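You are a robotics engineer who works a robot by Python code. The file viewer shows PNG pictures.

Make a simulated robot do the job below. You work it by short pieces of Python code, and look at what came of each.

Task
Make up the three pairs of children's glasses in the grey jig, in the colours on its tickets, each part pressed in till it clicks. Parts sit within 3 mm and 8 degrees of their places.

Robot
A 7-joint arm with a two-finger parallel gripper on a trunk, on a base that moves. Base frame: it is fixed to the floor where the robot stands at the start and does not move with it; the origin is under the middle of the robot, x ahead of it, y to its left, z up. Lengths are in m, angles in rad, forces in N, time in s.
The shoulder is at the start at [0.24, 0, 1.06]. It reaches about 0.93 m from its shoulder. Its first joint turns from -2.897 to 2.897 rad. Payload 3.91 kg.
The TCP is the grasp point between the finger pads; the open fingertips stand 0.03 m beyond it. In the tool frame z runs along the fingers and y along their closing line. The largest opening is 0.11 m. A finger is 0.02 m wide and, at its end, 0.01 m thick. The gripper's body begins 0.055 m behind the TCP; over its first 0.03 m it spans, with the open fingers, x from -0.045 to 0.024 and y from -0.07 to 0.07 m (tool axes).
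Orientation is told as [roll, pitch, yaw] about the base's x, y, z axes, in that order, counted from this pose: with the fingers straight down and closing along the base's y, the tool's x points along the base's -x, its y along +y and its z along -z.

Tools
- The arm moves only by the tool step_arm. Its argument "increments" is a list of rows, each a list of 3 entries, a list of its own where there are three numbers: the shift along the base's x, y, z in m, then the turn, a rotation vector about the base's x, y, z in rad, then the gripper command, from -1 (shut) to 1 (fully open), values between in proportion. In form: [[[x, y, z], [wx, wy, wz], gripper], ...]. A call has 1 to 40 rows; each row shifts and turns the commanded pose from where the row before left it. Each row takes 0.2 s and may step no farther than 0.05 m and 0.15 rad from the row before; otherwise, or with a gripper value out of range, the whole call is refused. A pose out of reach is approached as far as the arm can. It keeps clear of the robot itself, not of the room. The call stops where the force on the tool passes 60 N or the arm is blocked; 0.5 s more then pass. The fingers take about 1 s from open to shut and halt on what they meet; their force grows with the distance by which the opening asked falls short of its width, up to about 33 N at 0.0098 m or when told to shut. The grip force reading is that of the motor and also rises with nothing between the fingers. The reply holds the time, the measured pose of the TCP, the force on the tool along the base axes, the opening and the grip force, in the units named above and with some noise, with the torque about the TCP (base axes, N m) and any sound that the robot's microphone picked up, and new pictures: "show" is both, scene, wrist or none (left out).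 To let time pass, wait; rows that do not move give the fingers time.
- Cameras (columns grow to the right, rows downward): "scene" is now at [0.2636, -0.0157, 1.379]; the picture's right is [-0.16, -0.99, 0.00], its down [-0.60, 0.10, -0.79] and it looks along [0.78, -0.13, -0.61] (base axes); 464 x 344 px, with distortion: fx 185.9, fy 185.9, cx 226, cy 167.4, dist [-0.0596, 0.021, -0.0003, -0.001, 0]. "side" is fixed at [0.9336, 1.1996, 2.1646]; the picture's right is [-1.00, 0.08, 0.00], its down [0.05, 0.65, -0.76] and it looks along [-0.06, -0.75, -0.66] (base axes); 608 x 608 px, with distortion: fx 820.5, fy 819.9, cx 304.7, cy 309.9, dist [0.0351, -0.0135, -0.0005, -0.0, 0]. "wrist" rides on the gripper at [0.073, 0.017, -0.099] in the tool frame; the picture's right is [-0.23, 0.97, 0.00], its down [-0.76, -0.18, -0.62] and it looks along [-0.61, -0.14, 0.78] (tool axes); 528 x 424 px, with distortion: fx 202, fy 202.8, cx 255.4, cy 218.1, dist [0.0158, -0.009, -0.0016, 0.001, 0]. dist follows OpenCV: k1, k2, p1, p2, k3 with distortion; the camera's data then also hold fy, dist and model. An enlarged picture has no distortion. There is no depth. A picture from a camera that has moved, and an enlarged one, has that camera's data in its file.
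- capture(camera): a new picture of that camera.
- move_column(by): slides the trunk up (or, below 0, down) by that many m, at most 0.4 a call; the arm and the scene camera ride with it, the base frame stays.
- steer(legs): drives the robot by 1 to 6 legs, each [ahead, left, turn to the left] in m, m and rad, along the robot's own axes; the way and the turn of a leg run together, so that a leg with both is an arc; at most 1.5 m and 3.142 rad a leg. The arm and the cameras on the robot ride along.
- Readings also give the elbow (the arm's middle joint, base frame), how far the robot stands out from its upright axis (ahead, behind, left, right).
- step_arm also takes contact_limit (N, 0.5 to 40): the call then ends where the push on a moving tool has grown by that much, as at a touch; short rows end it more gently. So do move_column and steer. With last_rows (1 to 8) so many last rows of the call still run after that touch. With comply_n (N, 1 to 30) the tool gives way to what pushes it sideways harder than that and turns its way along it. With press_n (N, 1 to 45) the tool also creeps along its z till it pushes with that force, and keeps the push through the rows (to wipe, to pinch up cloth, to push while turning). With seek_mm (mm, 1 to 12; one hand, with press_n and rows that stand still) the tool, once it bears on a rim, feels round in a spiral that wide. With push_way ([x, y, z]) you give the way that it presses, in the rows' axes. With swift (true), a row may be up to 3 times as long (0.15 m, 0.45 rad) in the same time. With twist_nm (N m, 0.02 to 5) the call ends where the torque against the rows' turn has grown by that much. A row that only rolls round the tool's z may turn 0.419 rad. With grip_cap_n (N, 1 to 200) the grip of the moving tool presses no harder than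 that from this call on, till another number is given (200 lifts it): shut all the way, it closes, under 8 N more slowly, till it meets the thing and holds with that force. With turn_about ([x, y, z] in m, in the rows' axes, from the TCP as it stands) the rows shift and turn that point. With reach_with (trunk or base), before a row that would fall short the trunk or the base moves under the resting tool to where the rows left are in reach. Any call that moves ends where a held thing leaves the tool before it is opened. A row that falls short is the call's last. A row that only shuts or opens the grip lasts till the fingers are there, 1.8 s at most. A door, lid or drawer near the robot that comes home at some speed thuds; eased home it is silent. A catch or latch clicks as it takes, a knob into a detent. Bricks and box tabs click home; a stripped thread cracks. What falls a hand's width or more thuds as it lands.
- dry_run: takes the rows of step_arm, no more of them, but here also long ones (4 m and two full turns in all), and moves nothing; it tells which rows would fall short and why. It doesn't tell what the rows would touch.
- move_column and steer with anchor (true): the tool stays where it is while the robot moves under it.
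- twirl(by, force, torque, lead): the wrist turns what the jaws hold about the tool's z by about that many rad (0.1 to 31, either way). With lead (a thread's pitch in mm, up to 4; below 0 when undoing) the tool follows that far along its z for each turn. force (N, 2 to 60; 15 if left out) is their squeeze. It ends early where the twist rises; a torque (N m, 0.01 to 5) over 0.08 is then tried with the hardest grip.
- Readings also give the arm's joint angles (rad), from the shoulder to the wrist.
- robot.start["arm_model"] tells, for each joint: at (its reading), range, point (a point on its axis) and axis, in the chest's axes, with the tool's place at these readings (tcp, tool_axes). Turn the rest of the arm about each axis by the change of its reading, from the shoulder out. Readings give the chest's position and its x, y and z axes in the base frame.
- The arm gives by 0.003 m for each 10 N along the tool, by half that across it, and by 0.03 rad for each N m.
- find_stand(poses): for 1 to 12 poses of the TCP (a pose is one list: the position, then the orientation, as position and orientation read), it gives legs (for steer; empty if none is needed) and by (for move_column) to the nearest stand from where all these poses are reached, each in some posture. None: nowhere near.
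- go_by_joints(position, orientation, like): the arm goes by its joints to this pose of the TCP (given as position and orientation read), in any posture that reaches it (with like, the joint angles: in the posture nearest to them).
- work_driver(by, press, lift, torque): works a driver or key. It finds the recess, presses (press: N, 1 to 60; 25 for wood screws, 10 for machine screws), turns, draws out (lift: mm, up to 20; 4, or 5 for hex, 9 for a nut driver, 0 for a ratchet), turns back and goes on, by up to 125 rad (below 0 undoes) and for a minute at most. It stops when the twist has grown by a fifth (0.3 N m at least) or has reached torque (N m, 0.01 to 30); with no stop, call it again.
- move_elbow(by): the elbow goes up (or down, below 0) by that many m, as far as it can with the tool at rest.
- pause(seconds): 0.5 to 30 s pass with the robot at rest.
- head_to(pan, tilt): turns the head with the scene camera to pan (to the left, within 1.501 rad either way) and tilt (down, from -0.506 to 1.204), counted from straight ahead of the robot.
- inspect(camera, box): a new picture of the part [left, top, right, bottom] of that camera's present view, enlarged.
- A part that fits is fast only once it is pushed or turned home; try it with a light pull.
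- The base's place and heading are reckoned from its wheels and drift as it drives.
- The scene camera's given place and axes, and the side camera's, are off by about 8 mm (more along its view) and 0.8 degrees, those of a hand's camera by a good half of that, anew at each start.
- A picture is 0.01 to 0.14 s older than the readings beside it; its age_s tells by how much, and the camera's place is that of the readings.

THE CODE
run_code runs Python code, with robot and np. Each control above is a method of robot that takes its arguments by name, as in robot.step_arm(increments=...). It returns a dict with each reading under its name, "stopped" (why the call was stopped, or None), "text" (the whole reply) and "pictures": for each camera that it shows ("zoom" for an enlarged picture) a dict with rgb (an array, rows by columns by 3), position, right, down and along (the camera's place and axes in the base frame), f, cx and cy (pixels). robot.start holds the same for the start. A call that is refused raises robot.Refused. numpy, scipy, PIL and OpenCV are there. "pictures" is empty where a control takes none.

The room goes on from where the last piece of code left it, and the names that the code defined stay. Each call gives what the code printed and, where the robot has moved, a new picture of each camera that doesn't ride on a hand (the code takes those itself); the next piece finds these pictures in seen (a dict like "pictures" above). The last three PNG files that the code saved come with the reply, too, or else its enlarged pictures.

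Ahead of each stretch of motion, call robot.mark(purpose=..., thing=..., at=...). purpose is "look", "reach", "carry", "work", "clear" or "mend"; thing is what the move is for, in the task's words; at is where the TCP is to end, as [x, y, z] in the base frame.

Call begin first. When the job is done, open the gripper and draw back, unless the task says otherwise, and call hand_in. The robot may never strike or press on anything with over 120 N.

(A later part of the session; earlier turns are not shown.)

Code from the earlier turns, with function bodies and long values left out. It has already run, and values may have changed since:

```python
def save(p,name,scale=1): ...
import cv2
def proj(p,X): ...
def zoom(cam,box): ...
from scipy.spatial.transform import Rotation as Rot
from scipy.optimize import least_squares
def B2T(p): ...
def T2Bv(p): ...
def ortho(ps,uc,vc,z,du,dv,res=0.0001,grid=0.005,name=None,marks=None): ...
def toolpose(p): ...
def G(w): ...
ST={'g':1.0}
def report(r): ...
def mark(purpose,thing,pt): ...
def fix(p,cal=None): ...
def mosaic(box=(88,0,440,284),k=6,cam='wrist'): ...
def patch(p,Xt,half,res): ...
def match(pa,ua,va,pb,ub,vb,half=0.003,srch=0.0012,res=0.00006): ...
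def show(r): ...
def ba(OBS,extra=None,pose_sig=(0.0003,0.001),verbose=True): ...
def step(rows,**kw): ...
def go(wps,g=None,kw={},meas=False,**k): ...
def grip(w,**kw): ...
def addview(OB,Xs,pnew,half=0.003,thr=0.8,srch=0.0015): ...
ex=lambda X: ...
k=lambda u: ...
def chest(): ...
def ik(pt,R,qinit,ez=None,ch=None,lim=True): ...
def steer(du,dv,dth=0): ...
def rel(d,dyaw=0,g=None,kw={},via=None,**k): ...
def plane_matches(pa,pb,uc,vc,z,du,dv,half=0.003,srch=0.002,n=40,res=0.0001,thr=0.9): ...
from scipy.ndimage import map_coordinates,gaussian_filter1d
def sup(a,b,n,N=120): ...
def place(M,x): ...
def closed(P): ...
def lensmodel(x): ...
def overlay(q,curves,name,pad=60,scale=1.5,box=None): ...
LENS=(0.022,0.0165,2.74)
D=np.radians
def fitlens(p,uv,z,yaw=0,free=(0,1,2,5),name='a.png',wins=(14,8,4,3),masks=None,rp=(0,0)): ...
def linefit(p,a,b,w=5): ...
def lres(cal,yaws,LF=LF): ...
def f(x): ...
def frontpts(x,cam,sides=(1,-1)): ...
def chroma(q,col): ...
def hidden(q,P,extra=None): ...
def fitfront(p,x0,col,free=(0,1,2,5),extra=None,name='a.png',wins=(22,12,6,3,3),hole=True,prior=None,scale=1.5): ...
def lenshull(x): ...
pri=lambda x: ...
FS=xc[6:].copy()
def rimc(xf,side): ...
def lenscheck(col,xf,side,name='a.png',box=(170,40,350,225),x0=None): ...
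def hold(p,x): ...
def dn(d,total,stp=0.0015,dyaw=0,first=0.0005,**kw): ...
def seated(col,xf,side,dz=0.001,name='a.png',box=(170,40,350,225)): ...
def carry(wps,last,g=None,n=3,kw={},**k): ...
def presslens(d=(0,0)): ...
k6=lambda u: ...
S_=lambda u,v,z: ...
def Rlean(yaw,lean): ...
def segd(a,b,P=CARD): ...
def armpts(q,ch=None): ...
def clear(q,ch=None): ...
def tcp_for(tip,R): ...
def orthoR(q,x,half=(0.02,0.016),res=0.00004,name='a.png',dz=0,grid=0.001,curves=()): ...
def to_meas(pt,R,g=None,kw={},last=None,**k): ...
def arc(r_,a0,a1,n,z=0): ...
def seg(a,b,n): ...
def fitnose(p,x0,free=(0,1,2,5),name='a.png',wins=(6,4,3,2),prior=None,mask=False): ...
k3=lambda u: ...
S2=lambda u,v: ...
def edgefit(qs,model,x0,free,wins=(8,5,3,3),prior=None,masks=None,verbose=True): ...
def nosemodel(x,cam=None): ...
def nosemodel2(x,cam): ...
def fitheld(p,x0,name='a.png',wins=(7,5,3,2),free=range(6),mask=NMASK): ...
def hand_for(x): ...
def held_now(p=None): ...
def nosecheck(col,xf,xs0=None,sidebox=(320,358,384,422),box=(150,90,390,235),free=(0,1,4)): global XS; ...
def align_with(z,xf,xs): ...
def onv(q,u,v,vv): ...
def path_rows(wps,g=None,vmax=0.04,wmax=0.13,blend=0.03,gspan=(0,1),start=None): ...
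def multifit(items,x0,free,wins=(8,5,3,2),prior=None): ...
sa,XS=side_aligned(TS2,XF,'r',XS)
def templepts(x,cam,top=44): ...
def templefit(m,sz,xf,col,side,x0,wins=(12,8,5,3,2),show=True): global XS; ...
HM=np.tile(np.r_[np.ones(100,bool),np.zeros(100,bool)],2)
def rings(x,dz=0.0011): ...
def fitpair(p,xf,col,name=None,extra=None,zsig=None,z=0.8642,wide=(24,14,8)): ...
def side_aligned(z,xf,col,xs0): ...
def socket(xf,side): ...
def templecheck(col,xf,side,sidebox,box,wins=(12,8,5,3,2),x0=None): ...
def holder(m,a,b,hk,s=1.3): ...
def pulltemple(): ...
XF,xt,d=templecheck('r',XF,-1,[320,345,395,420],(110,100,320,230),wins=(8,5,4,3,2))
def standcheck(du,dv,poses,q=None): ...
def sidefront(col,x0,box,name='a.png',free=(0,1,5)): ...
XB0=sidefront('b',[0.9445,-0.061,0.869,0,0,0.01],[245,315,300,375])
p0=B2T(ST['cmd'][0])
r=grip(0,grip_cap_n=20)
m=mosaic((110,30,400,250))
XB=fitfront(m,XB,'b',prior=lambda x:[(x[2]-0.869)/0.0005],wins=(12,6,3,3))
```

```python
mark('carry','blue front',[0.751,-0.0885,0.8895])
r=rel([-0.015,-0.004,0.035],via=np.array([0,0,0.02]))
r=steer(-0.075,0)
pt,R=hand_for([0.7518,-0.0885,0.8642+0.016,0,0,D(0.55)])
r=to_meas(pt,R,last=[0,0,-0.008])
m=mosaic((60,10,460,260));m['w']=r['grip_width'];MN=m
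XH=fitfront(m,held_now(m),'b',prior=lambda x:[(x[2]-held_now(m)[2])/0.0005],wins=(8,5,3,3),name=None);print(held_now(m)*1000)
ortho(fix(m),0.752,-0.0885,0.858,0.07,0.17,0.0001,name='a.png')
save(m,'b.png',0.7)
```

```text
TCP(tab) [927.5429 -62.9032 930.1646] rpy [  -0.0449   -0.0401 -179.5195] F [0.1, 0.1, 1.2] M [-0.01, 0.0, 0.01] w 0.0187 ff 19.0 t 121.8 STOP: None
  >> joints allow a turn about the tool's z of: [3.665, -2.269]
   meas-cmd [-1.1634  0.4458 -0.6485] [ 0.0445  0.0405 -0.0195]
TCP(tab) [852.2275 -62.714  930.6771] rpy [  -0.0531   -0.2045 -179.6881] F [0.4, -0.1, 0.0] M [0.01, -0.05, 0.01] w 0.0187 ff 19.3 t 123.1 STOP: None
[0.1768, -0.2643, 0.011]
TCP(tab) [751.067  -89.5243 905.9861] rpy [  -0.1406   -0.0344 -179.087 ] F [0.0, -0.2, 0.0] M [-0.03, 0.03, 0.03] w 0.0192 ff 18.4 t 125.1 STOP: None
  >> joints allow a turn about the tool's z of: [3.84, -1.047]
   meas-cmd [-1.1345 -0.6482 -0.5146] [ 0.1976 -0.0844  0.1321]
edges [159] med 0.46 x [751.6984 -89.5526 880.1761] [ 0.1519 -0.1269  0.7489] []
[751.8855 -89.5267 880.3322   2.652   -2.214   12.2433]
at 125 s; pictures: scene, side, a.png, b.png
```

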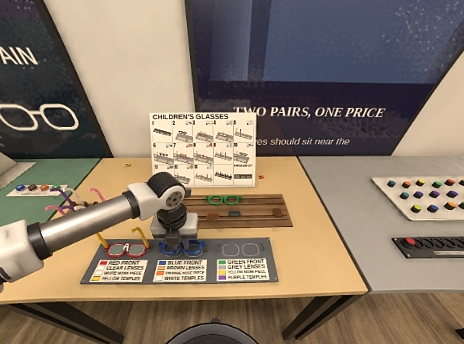

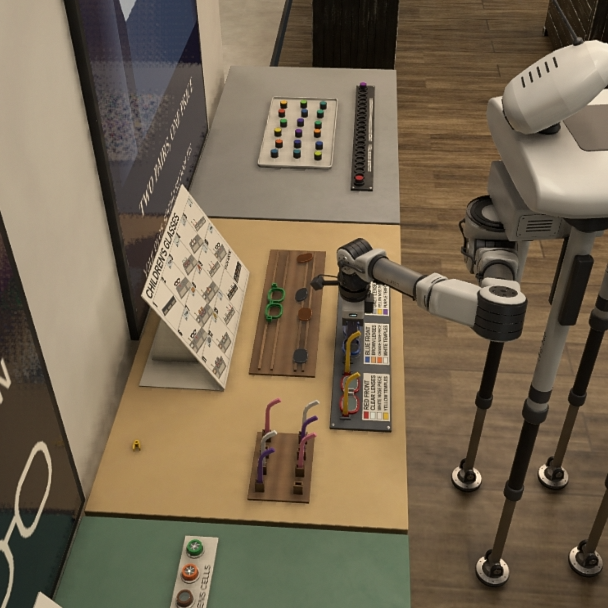

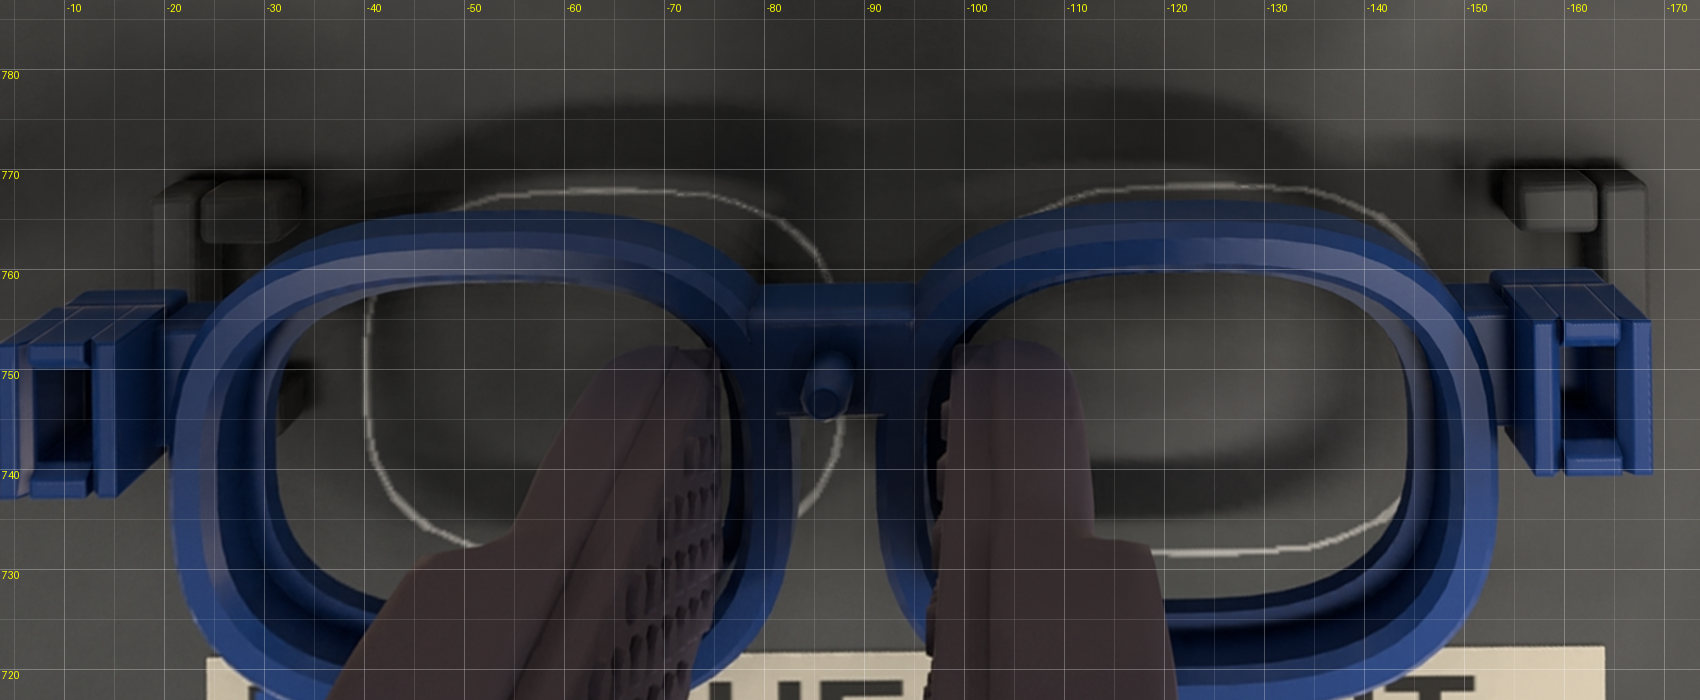

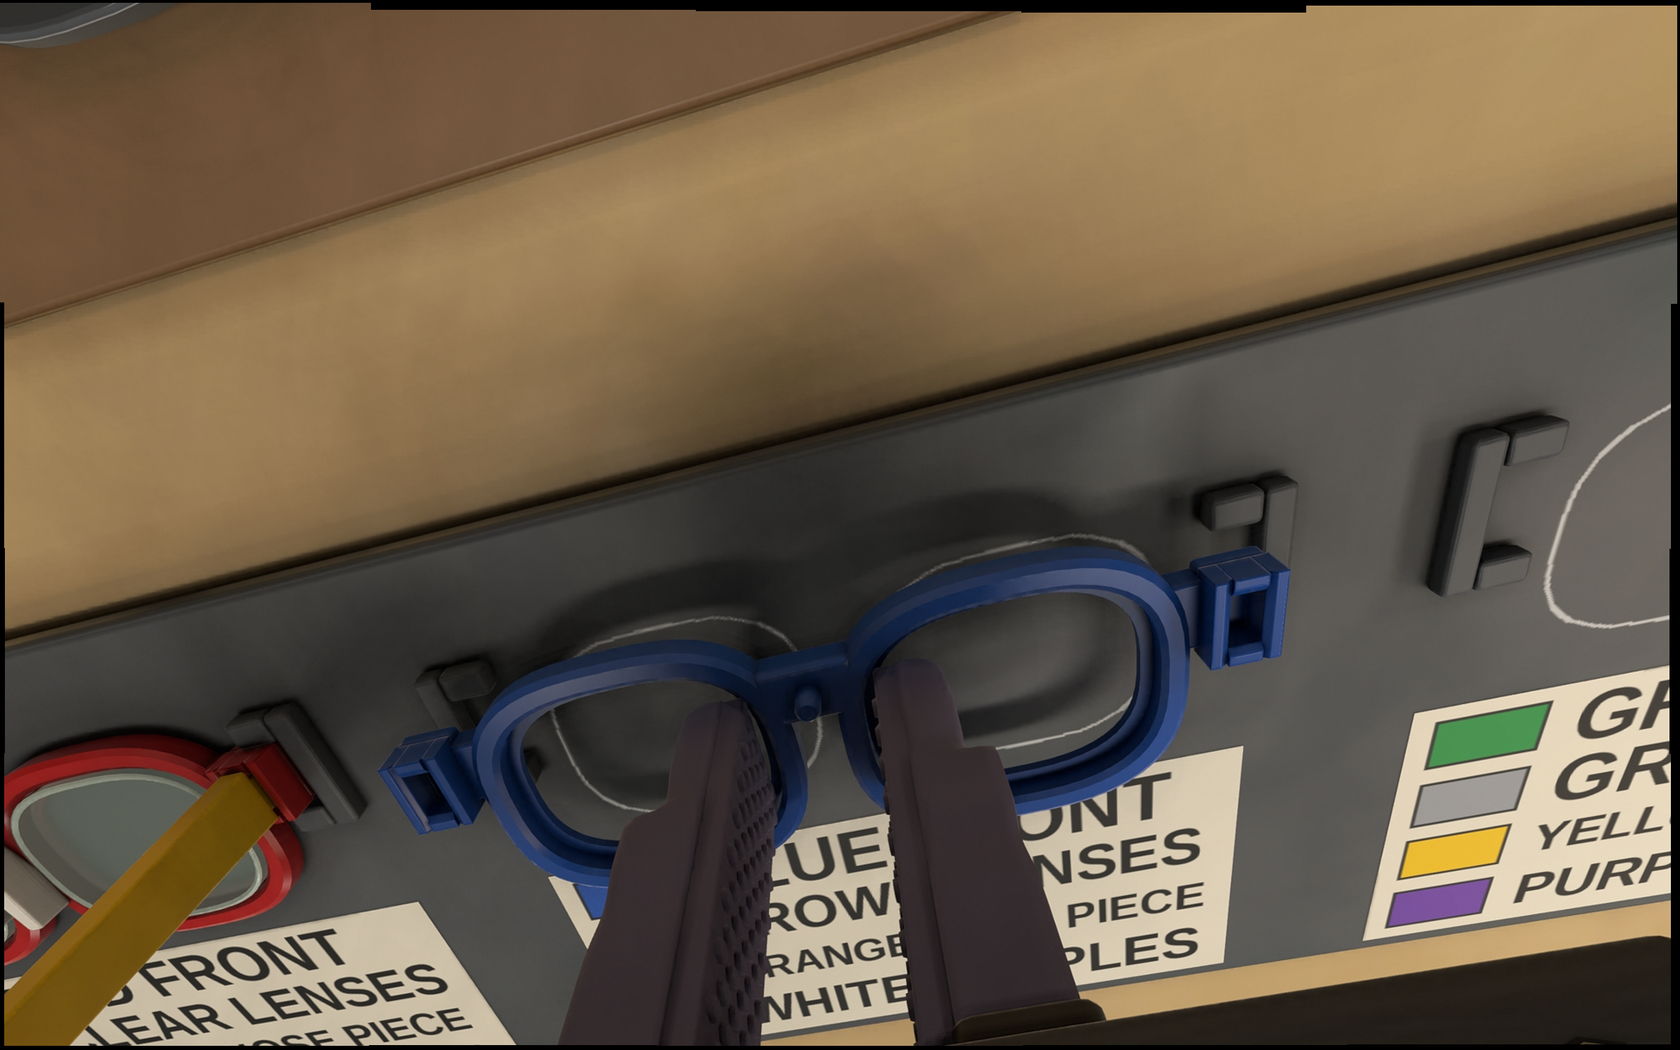

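```python
def nestfit(m,x0,xh,name='a.png'):
    """painted outlines of a nest, as bright ridges on the jig's top"""
    q=fix(m);im=cv2.GaussianBlur(q['rgb'].astype(np.float32).min(-1),(0,0),1.0);cam=B2T(q['position'])
    a=q['rgb'].astype(np.float32);sat=(a.max(-1)-a.min(-1))/(a.max(-1)+5);col=cv2.dilate((sat>0.33).astype(np.uint8),np.ones((15,15),np.uint8))>0
    def model(x):
        P,T=closed(sup(x[6],x[7],2.74,100));P=np.vstack([P+[0,s*FS[0],0] for s in(1,-1)]);T=np.vstack([T,T]);R=Rot.from_euler('xyz',x[3:6]).as_matrix();return P@R.T+x[:3],T@R.T
    x=np.r_[x0[0],x0[1],0.858,0,0,x0[2],0.0238,0.0184]
    if abs(sup(x[6],x[7],2.74,100)[:,0]).max()>0.02: x[6],x[7]=x[7],x[6]
    for w_ in(16,8,5):
        P,T=model(x);uv=proj(q,T2Bv(P));t=proj(q,T2Bv(P+T*1e-4))-uv;t/=np.linalg.norm(t,axis=1)[:,None];nn=np.stack([t[:,1],-t[:,0]],1)
        s_=np.arange(-w_-6,w_+6.01,0.5);S=uv[:,None]+nn[:,None]*s_[None,:,None];pr=map_coordinates(im,[S[...,1],S[...,0]],order=1,mode='nearest')
        g=np.minimum(pr[:,12:-12]-pr[:,:-24],pr[:,12:-12]-pr[:,24:]);j=g.argmax(1);e=uv+nn*s_[12:-12][j][:,None]
        ei=np.clip(e.astype(int),0,[im.shape[1]-1,im.shape[0]-1]);ok=(g.max(1)>8)&~hidden(q,P)&~col[ei[:,1],ei[:,0]]
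        fr=[0,1,5,6,7];sc=np.array([1e-3,1e-3,0.02,1e-3,1e-3])
        def f(y):
            xx=x.copy();xx[fr]+=y*sc;return np.r_[((proj(q,T2Bv(model(xx)[0]))-e)*nn).sum(1)[ok],y*0.3]
        s=least_squares(f,np.zeros(5),loss='cauchy',f_scale=1.0);x[fr]+=s.x*sc
    if name: overlay(q,[model(x)[0][ok]],name,scale=1.2,pad=200)
    print('nest',int(ok.sum()),x[:2]*1000,np.degrees(x[5]),x[6:]*1000,'nest-front',(x[:2]-xh[:2])*1000,np.degrees(x[5]-xh[5]));return x
XN=nestfit(MN,[0.7499,-0.0936,D(0.4)],XH,name=None)
if np.linalg.norm(XN[:2]-[0.7499,-0.0936])<0.0007:
    dn(XN[:2]-XH[:2],0.0075,stp=0.002,dyaw=np.degrees(XN[5]-XH[5]),first=0.002)
    m=mosaic((90,60,430,250));m['w']=ST['r']['grip_width']
    XH=fitfront(m,held_now(m),'b',prior=lambda x:[(x[2]-held_now(m)[2])/0.0005],wins=(8,5,3,3),name=None)
    XN=nestfit(m,XN[[0,1,5]],XH)
```

```text
nest 83 [749.7918 -93.8718] 0.49035255121452526 [24.0206 18.4139] nest-front [-1.9066 -4.3192] -0.2585071362285548
TCP(tab) [749.4601 -93.0394 897.2987] rpy [  -0.2331   -0.0222 -179.0036] F [0.1, 0.1, 0.4] M [0.0, 0.03, 0.0] w 0.0192 ff 19.3 t 126.1 STOP: None
  >> joints allow a turn about the tool's z of: [3.84, -1.222]
   meas-cmd [-0.8348  0.1559 -1.7019] [ 0.2901 -0.0956  0.4739]
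edges [161] med 0.25 x [750.1885 -93.0512 871.5518] [ 0.2445 -0.1386  0.8037] []
nest 17 [751.0198 -93.2752] 1.5941359428529618 [23.8336 18.2618] nest-front [ 0.8314 -0.224 ] 0.7904109910188171
at 126 s; pictures: scene, side, a.png
```

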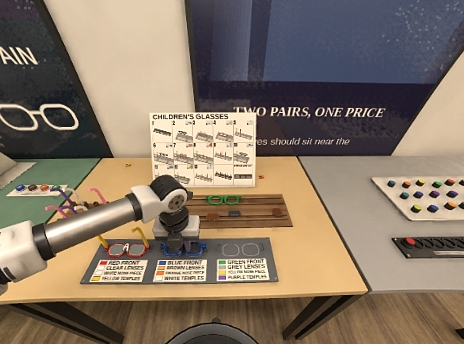

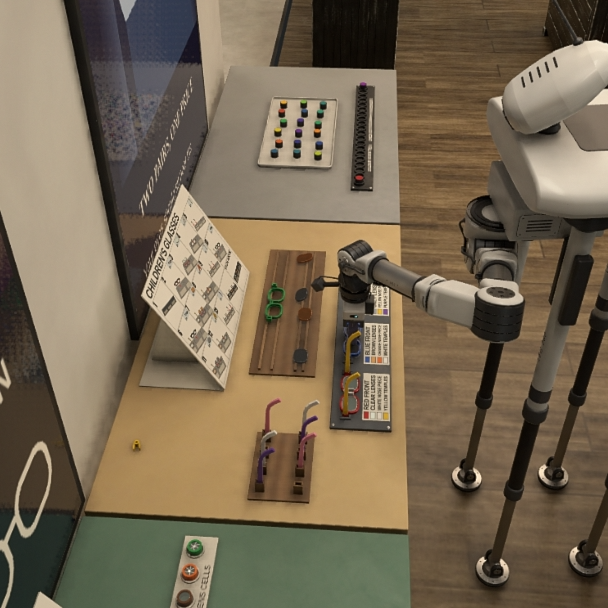

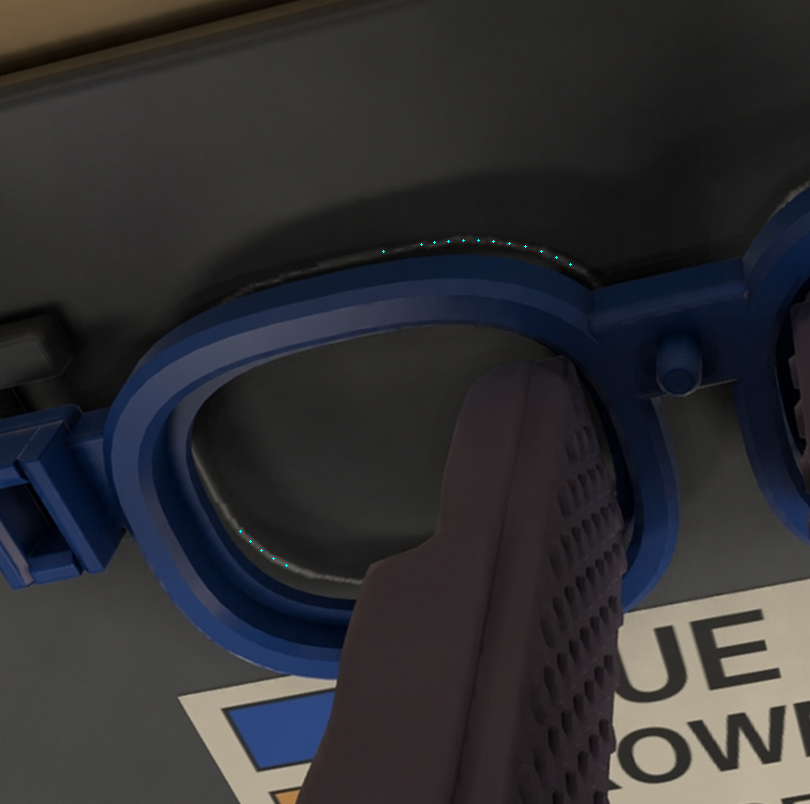

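```python
def shift(m1,m2,uc,vc,z,du,dv,res=0.0001):
    """where the scene of m1 appears in m2, less where it appears in m1 (table axes)"""
    A=[cv2.cvtColor(ortho(fix(k),uc,vc,z,du,dv,res),cv2.COLOR_RGB2GRAY).astype(np.float32) for k in(m1,m2)]
    A=[cv2.GaussianBlur(a,(0,0),1.5)-cv2.GaussianBlur(a,(0,0),12) for a in A];b=30
    c=cv2.matchTemplate(A[1],A[0][b:-b,b:-b],cv2.TM_CCOEFF_NORMED);y,x=np.unravel_index(c.argmax(),c.shape);return np.array([-(y-b)*res,-(x-b)*res]),c.max()
for a in [(0.712,-0.155,0.858,0.03,0.03),(0.766,-0.160,0.862,0.018,0.026),(0.766,-0.027,0.862,0.018,0.026),(0.79,-0.09,0.858,0.03,0.1)]:
    s_,c_=shift(MN,m,*a);print(a,s_*1000,c_)
ortho(fix(m),0.75,-0.0935,0.863,0.07,0.17,0.0001,name='a.png')
save(zoom('scene',[150,225,227,282]),'b.png',2)
```

```text
(0.712, -0.155, 0.858, 0.03, 0.03) [1.3 1.2] 0.95100784
(0.766, -0.16, 0.862, 0.018, 0.026) [0.8 1.4] 0.811645
(0.766, -0.027, 0.862, 0.018, 0.026) [0.4 0.3] 0.6493331
(0.79, -0.09, 0.858, 0.03, 0.1) [ 0.4 -0.9] 0.9777315
at 126 s; pictures: a.png, b.png
```

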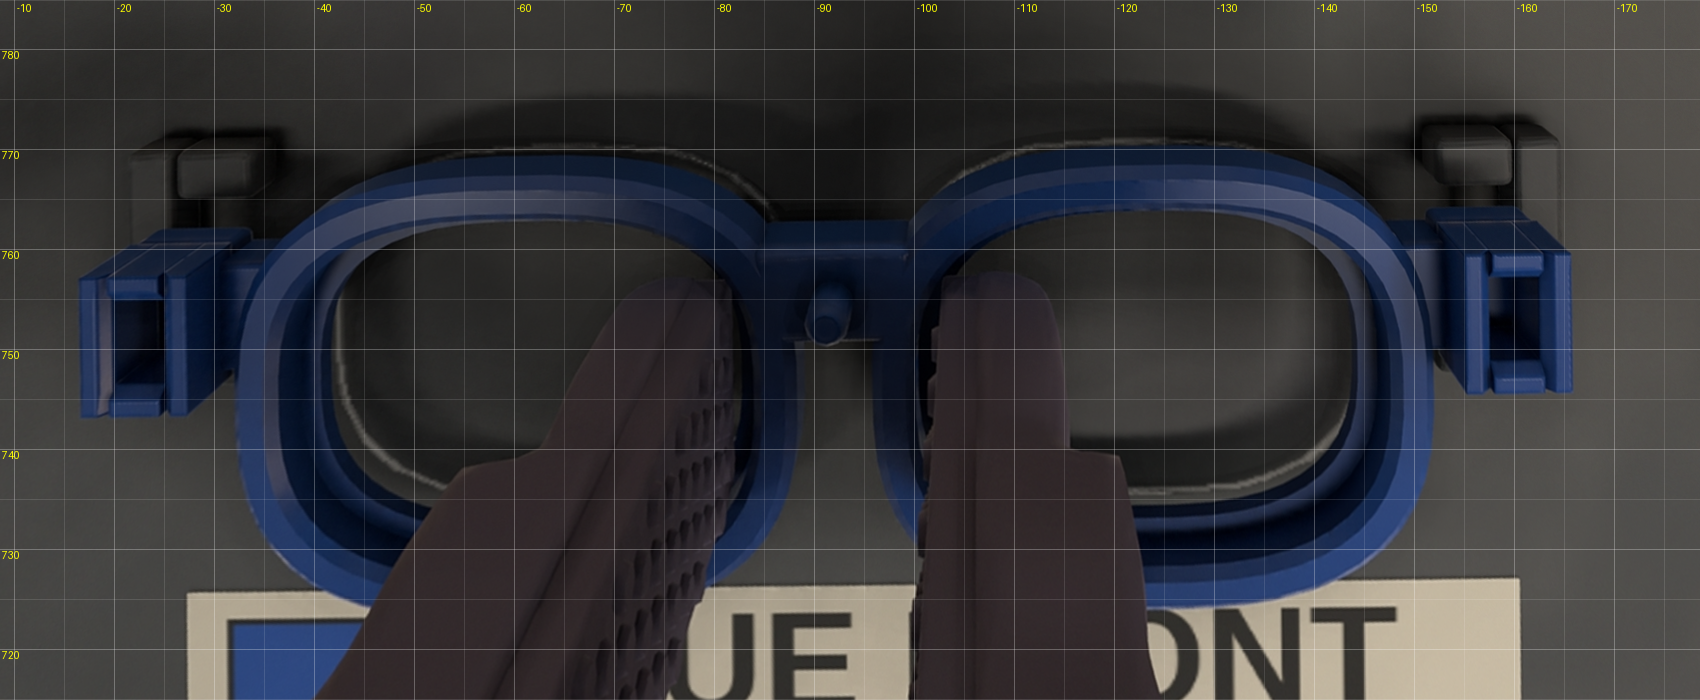

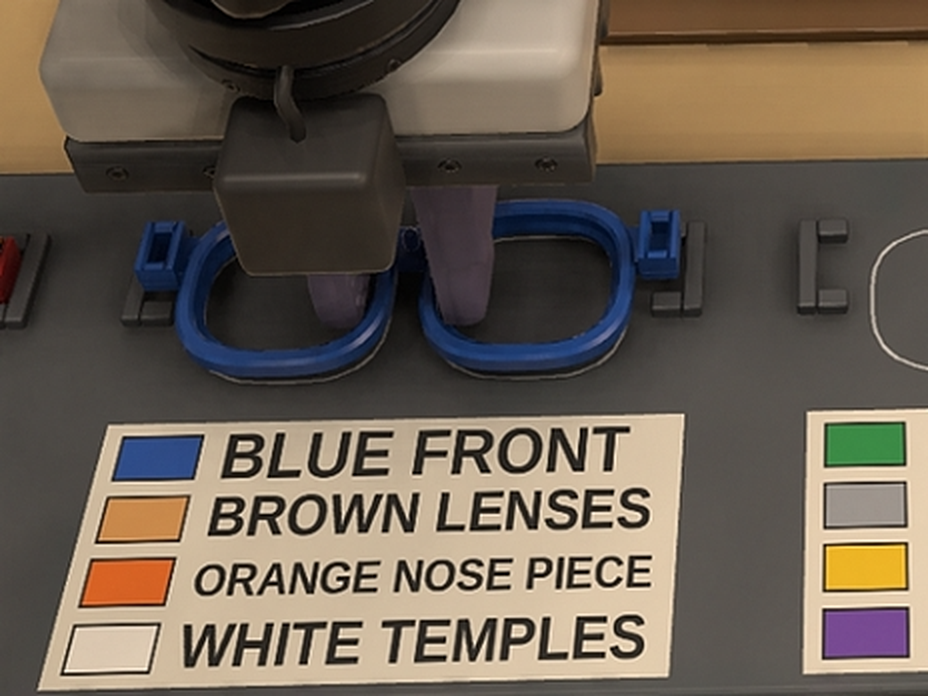

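```python
r=dn([0.0002,0],0.010,stp=0.0015,first=0.001,contact_limit=4)
m=mosaic((60,40,460,260));m['w']=ST['r']['grip_width']
XH=fitfront(m,held_now(m),'b',prior=lambda x:[(x[2]-held_now(m)[2])/0.0005],wins=(8,5,3,3),name=None)
save(m,'a.png',0.7);save(zoom('scene',[150,225,227,282]),'b.png',2)
```

```text
TCP(tab) [750.5067 -92.8512 890.9809] rpy [  -0.0675   -0.0476 -179.0961] F [-0.5, 0.0, 0.2] M [-0.02, -0.03, 0.03] w 0.0192 ff 19.1 t 128.4 STOP: stopped in row 8: the force on the tool changed by as much as was asked; the commanded pose now lies on the row's line, as far along as the tool got
  >> joints allow a turn about the tool's z of: [3.84, -1.396]
  >> stopped in row 8: the force on the tool changed by as much as was asked; the commanded pose now lies on the row's line, as far along as the tool got
   meas-cmd [0. 0. 0.] [0. 0. 0.]
edges [162] med 0.27 x [751.2691 -92.9093 865.2771] [ 0.0788 -0.1139  0.7406] []
at 128 s; pictures: scene, side, a.png, b.png
```

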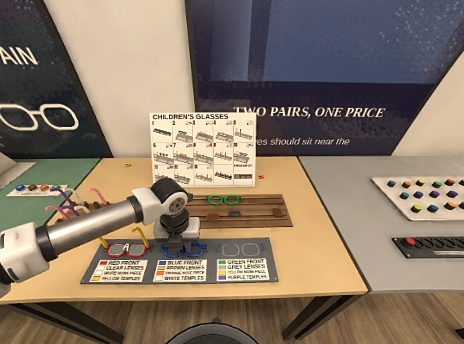

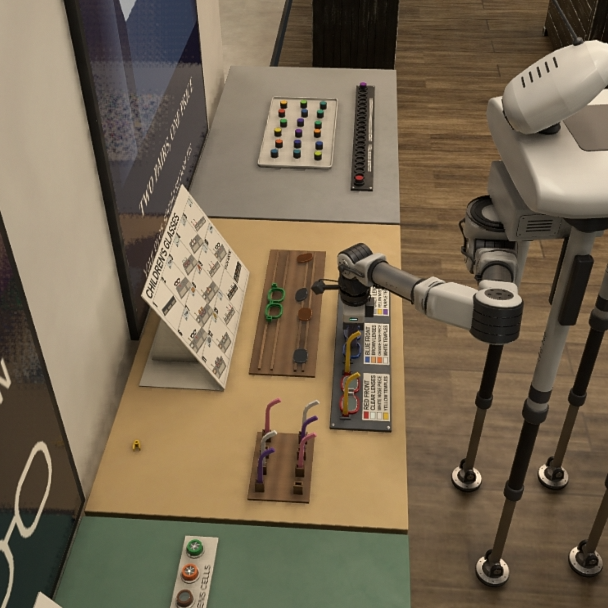

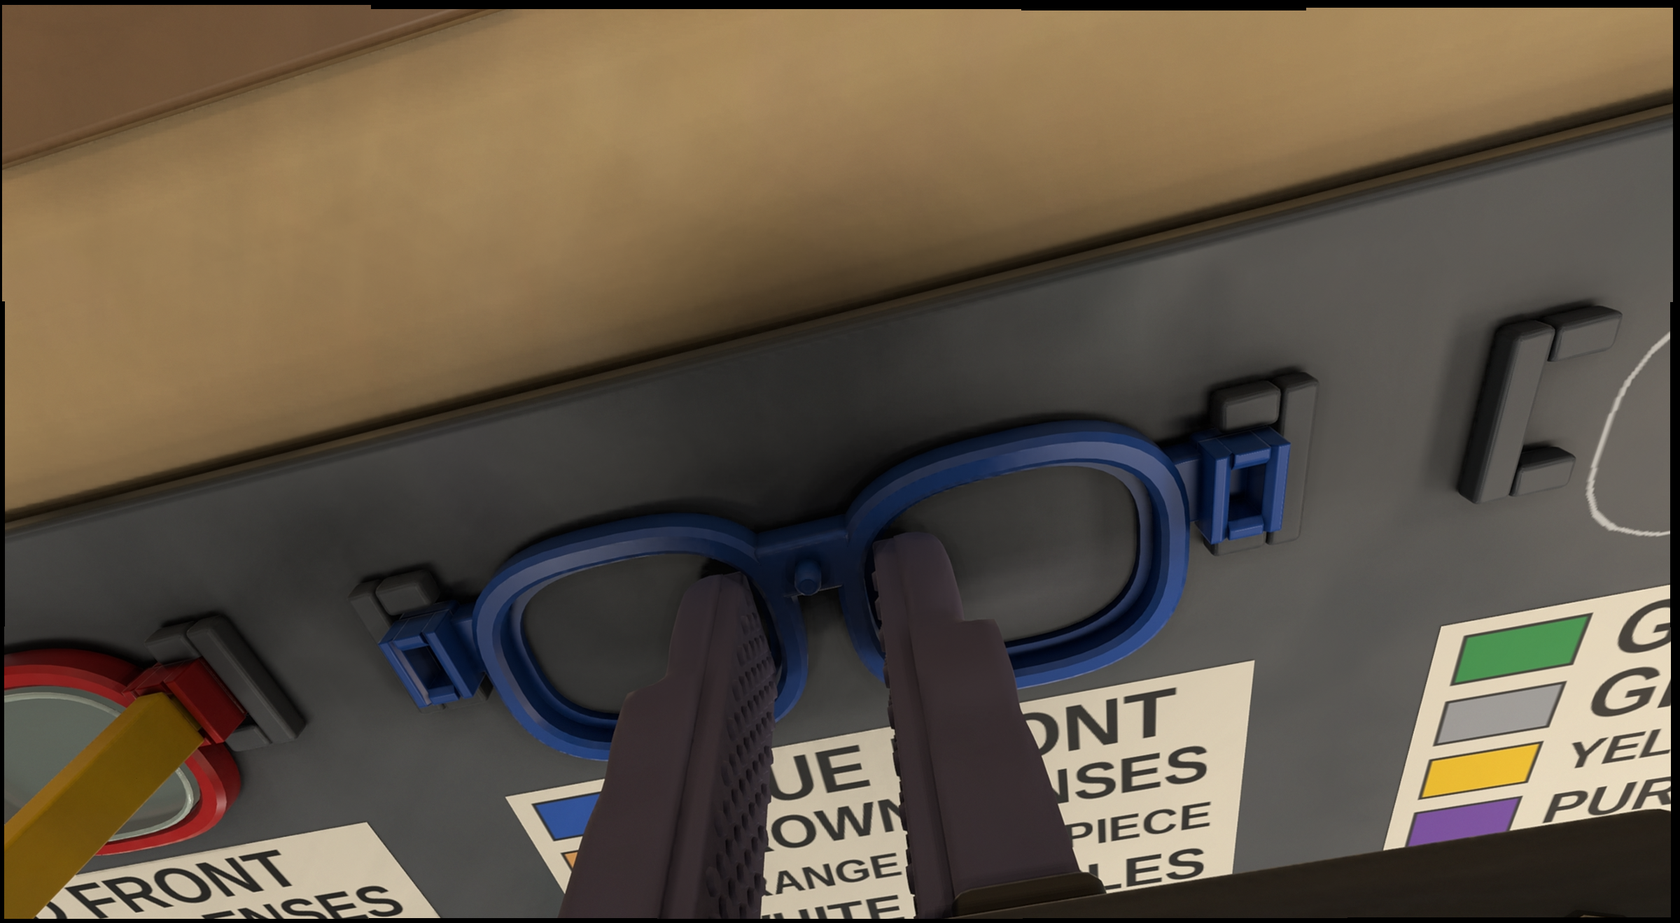

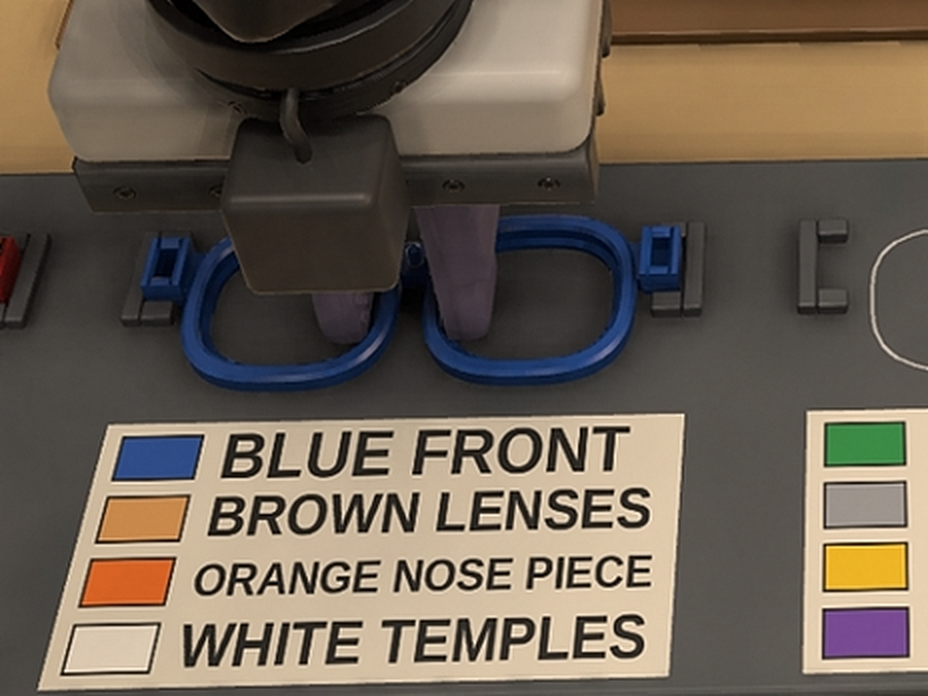

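```python
print(LENS,FS)
XFR=XF.copy();XFB=XH.copy();XFB[2]=0.8642;XFB[3:5]=0
SR=mosaic((280,245,335,375),cam='side')
sa=align_with(SR,np.r_[XFB[0]-0.0012,XFB[1]+0.170,0.8642,0,0,XFR[5]],XS)
for n,uv,z in [('brownflat',(0.866,-0.174),0.868),('greyflat',(0.866,-0.026),0.868)]:
    x=multifit([(sa,lensmodel,None)],[*uv,z,0,0,0],[0,1],wins=(20,12,8));x=multifit([(sa,lensmodel,None)],x,[0,1,5],wins=(4,3));globals()['L'+n]=x
overlay(sa,[lensmodel(Lbrownflat)[0],lensmodel(Lgreyflat)[0]],'a.png',scale=2)
```

```text
(0.022, 0.0165, 2.74) [0.0298 0.0263 0.0209 2.7858 0.0007 0.0056 0.0203 0.0147 2.7904 0.0047 0.0062]
edges [120] med 1.5 x [ 868.8023 -173.3467  868.    ] [0. 0. 0.] []
edges [109] med 0.66 x [ 868.6175 -173.4304  868.    ] [0.    0.    1.935] []
edges [120] med 0.88 x [867.4167 -28.1577 868.    ] [0. 0. 0.] []
edges [111] med 0.79 x [867.5618 -28.1932 868.    ] [ 0.     0.    -0.427] []
at 128 s; pictures: a.png
```

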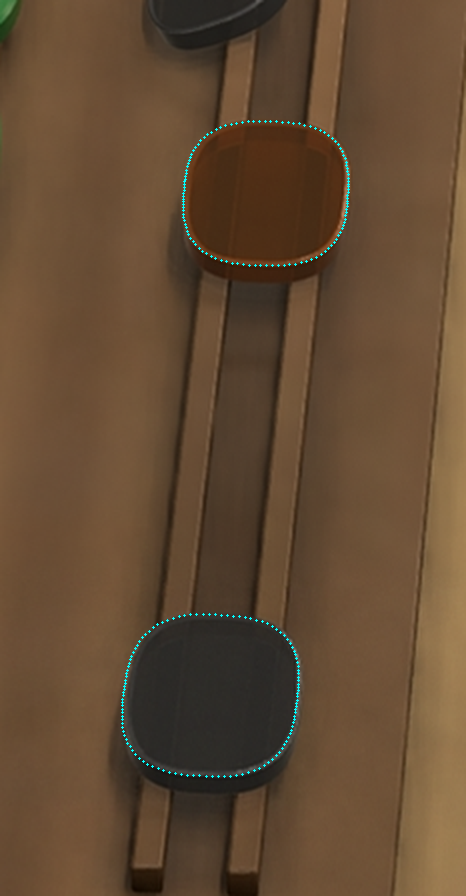

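```python
p0=B2T(ST['cmd'][0]);mark('clear','blue front',p0+[0,0,0.025])
grip(0.030)
mark('reach','brown lens',[0.8682,-0.1745,0.8958])
r=carry([(p0+[0,0,0.032],ST['cmd'][1]),([0.8682,-0.1745,0.919],Rlean(91,0))],[0,0,-0.007],G(0.042),n=2,gspan=(0.3,1),blend=0.02)
m=mosaic((150,20,370,200));m['w']=r['grip_width'];ML=m
xl=fitlens(m,[0.8682,-0.1745,0.868],0,D(1),free=(0,1,5),wins=(30,18,10,5),name=None,masks=lambda q,P,x:~hidden(q,P))
xl=fitlens(m,xl[:3],0,xl[5],wins=(6,4,3),masks=lambda q,P,x:~hidden(q,P))
```

```text
TCP(tab) [750.8866 -91.9826 891.0136] rpy [  -0.2318   -0.0342 -179.6081] F [0.2, -0.2, -0.1] M [0.02, -0.02, 0.01] w 0.03 ff 0.1 t 129.1 STOP: None
  >> mean force: [-0.14, -0.29, 0.31]
  >> joints allow a turn about the tool's z of: [3.84, -1.396]
   meas-cmd [0.3799 0.8686 0.0328] [ 0.1645 -0.0115 -0.5121]
TCP(tab) [ 866.9517 -173.9047  911.1568] rpy [ 0.1293 -0.0746 90.7271] F [-0.2, -0.9, -0.3] M [0.02, 0.03, 0.02] w 0.0418 ff 0.0 t 132.8 STOP: None
  >> joints allow a turn about the tool's z of: [2.443, -3.665]
   meas-cmd [-1.2483  0.5953 -0.8432] [ 0.0727  0.1304 -0.2728]
edges [95] med 0.31 x [ 867.2071 -174.3641  868.    ] [0.     0.     0.5624] []
lens-TCP [  0.2554  -0.4595 -43.1568]
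edges [96] med 0.23 x [ 867.1792 -174.4826  868.3617] [0.     0.     0.4426] []
lens-TCP [  0.2275  -0.5779 -42.7951]
at 133 s; pictures: scene, side, a.png
```

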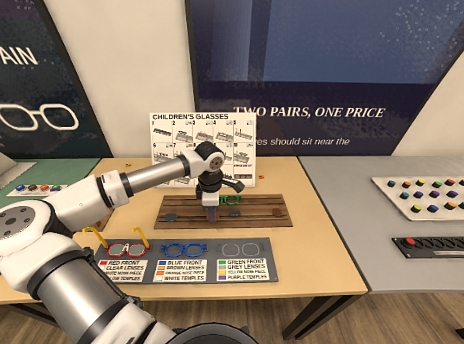

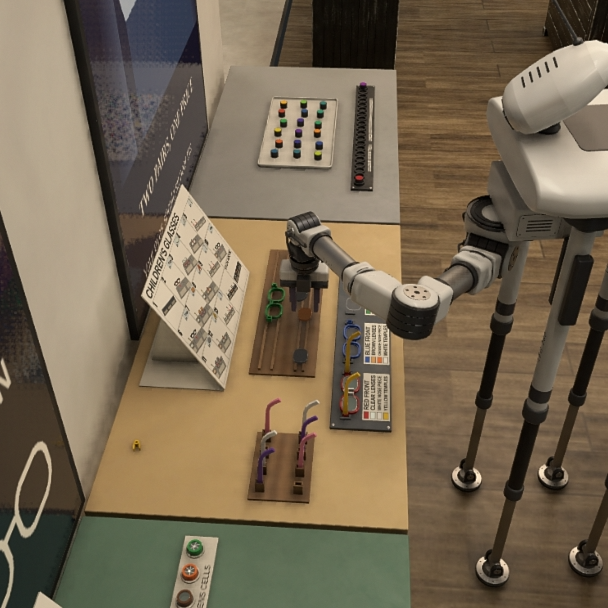

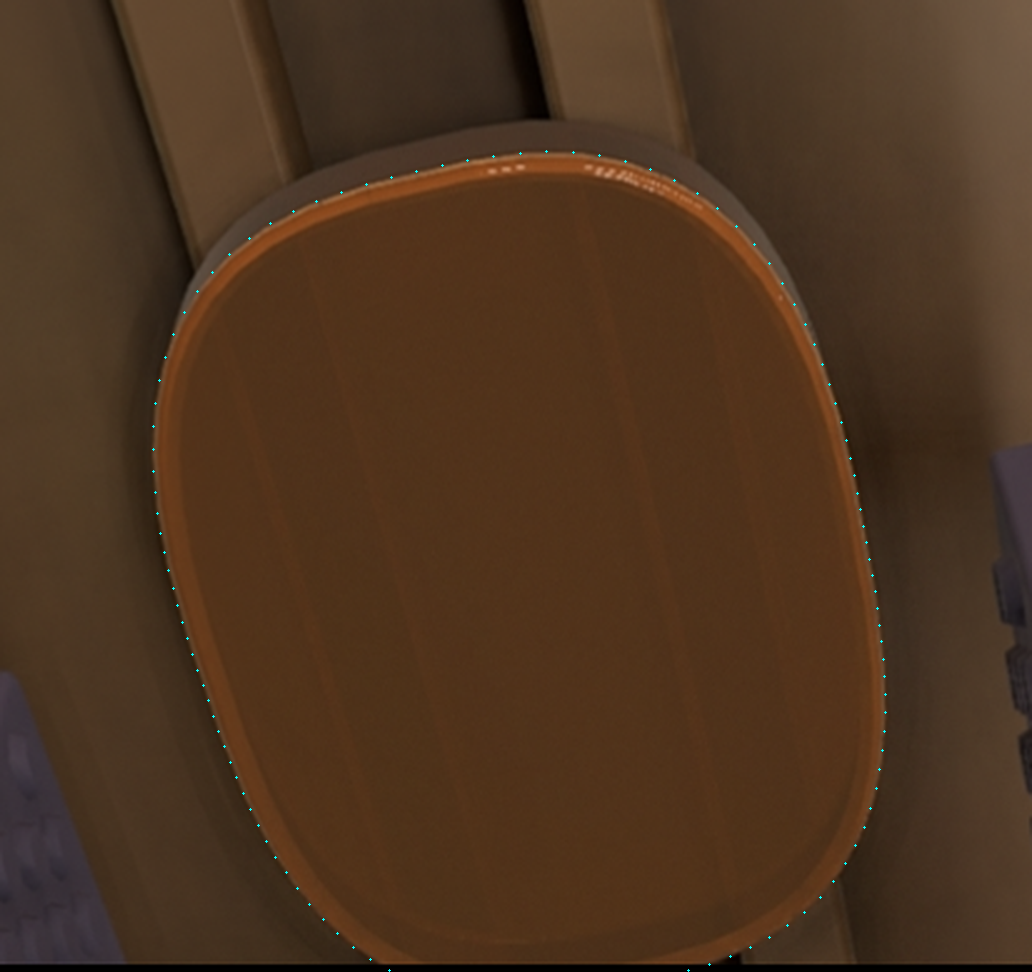

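```python
HID=lambda q,P,x:~hidden(q,P)
r=dn([0.0002,-0.0005],0.0151,stp=0.004,first=0.004)
m=mosaic((160,30,360,225));m['w']=r['grip_width']
xl=fitlens(m,xl[:3],0,xl[5],wins=(10,6,4,3),masks=HID,name=None)
dz=xl[2]-toolpose(m)[0][2]
if abs(dz+0.0277)<0.0006:
    r=grip(0,grip_cap_n=14)
    m=mosaic((160,30,360,225));m['w']=r['grip_width']
    xl=fitlens(m,xl[:3],0,xl[5],free=range(6),wins=(10,6,4,3),masks=HID);hold(m,xl)
```

```text
TCP(tab) [ 866.6569 -174.5269  895.9634] rpy [ 0.0571 -0.063  90.6476] F [-1.4, 0.5, 0.2] M [0.02, -0.01, 0.03] w 0.0418 ff 0.0 t 133.9 STOP: None
  >> joints allow a turn about the tool's z of: [2.443, -3.665]
   meas-cmd [-1.7431  0.4731 -0.9366] [ 0.0622  0.058  -0.3523]
edges [110] med 0.19 x [ 867.0793 -175.2223  867.8434] [0.     0.     0.3602] []
lens-TCP [  0.4223  -0.6954 -28.12  ]
TCP(tab) [ 866.6102 -174.6619  896.1535] rpy [ 0.0421 -0.0518 90.6385] F [-0.6, -0.4, 0.6] M [0.01, 0.01, 0.03] w 0.0319 ff 12.1 t 135.3 STOP: None
  >> mean force: [0.21, -0.2, -0.02]
  >> joints allow a turn about the tool's z of: [2.443, -3.665]
   meas-cmd [-1.7898  0.3381 -0.7465] [ 0.0512  0.0429 -0.3615]
edges [64] med 0.17 x [ 866.5674 -175.208   868.1822] [0.1016 0.1669 0.5809] []
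lens-TCP [ -0.0427  -0.5461 -27.9713]
at 135 s; pictures: scene, side, a.png
```

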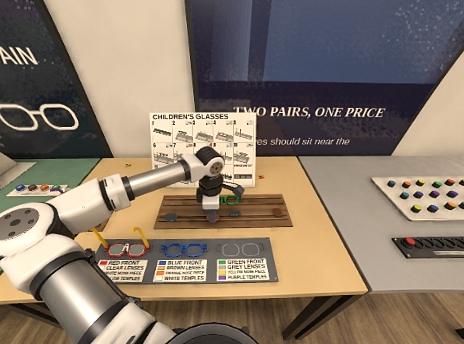

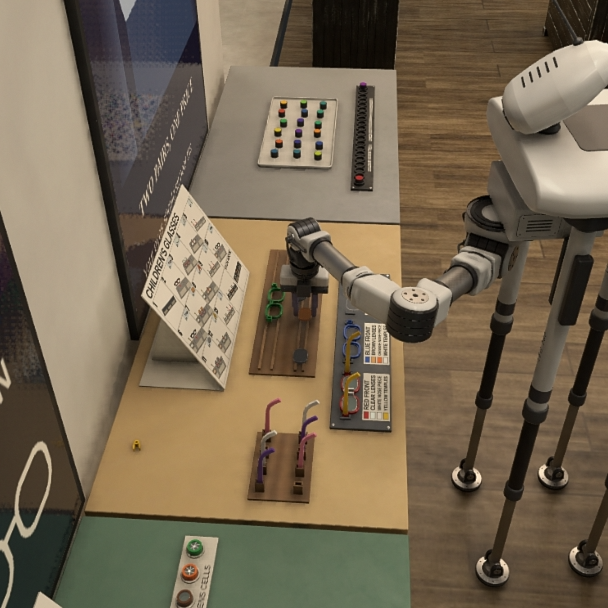

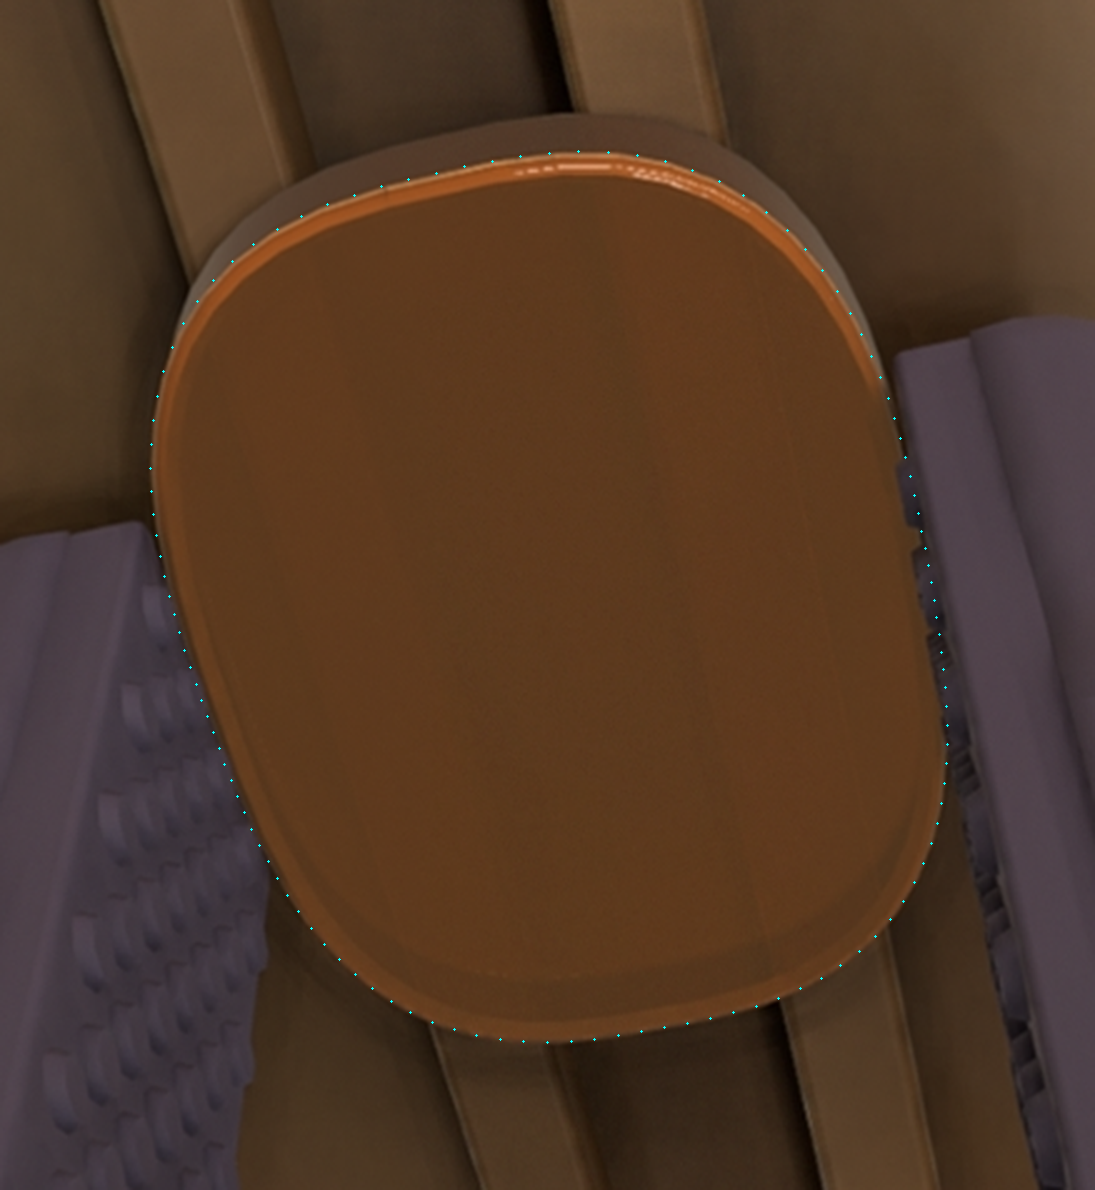

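```python
def lens_to(col,xf,side,box,via=None):
    c=rimc(xf,side);x=np.r_[c[:2],0.8748,0,0,xf[5]];h=held_now()
    pt,R=hand_for(x);p0=B2T(ST['cmd'][0])
    wps=via if via is not None else [(p0+[0,0,0.022],ST['cmd'][1]),(pt+[0.025,0,0.016],R)]
    carry(wps+[(pt+[0,0,0.007],R)],[0,0,-0.007],blend=0.02)
    return lenscheck(col,xf,side,box=box)
mark('carry','brown lens',np.r_[rimc(XFB,1)[:2],0.894])
XFB,xl,d,dy=lens_to('b',XFB,1,(170,40,350,225))
```

```text
TCP(tab) [750.1429 -62.9379 901.3379] rpy [-0.0261 -0.1802 90.7732] F [-0.3, 0.1, -0.6] M [0.01, -0.02, -0.01] w 0.0319 ff 12.6 t 137.6 STOP: None
  >> joints allow a turn about the tool's z of: [2.094, -3.142]
   meas-cmd [-0.7001 -0.421  -1.4324] [ 0.2288  0.1018 -0.0249]
edges [97] med 0.2 x [750.1611 -63.2258 872.994 ] [ 0.5966 -0.0675  0.7847] []
lens-TCP [  0.0181  -0.2879 -28.3439]
edges [171] med 0.25 x [751.1096 -93.5512 863.9537] [0.     0.     0.4098] []
rim-lens [ 0.7354 -0.5262 -9.0402] dyaw -0.3748245683564164
at 138 s; pictures: scene, side, a.png
```

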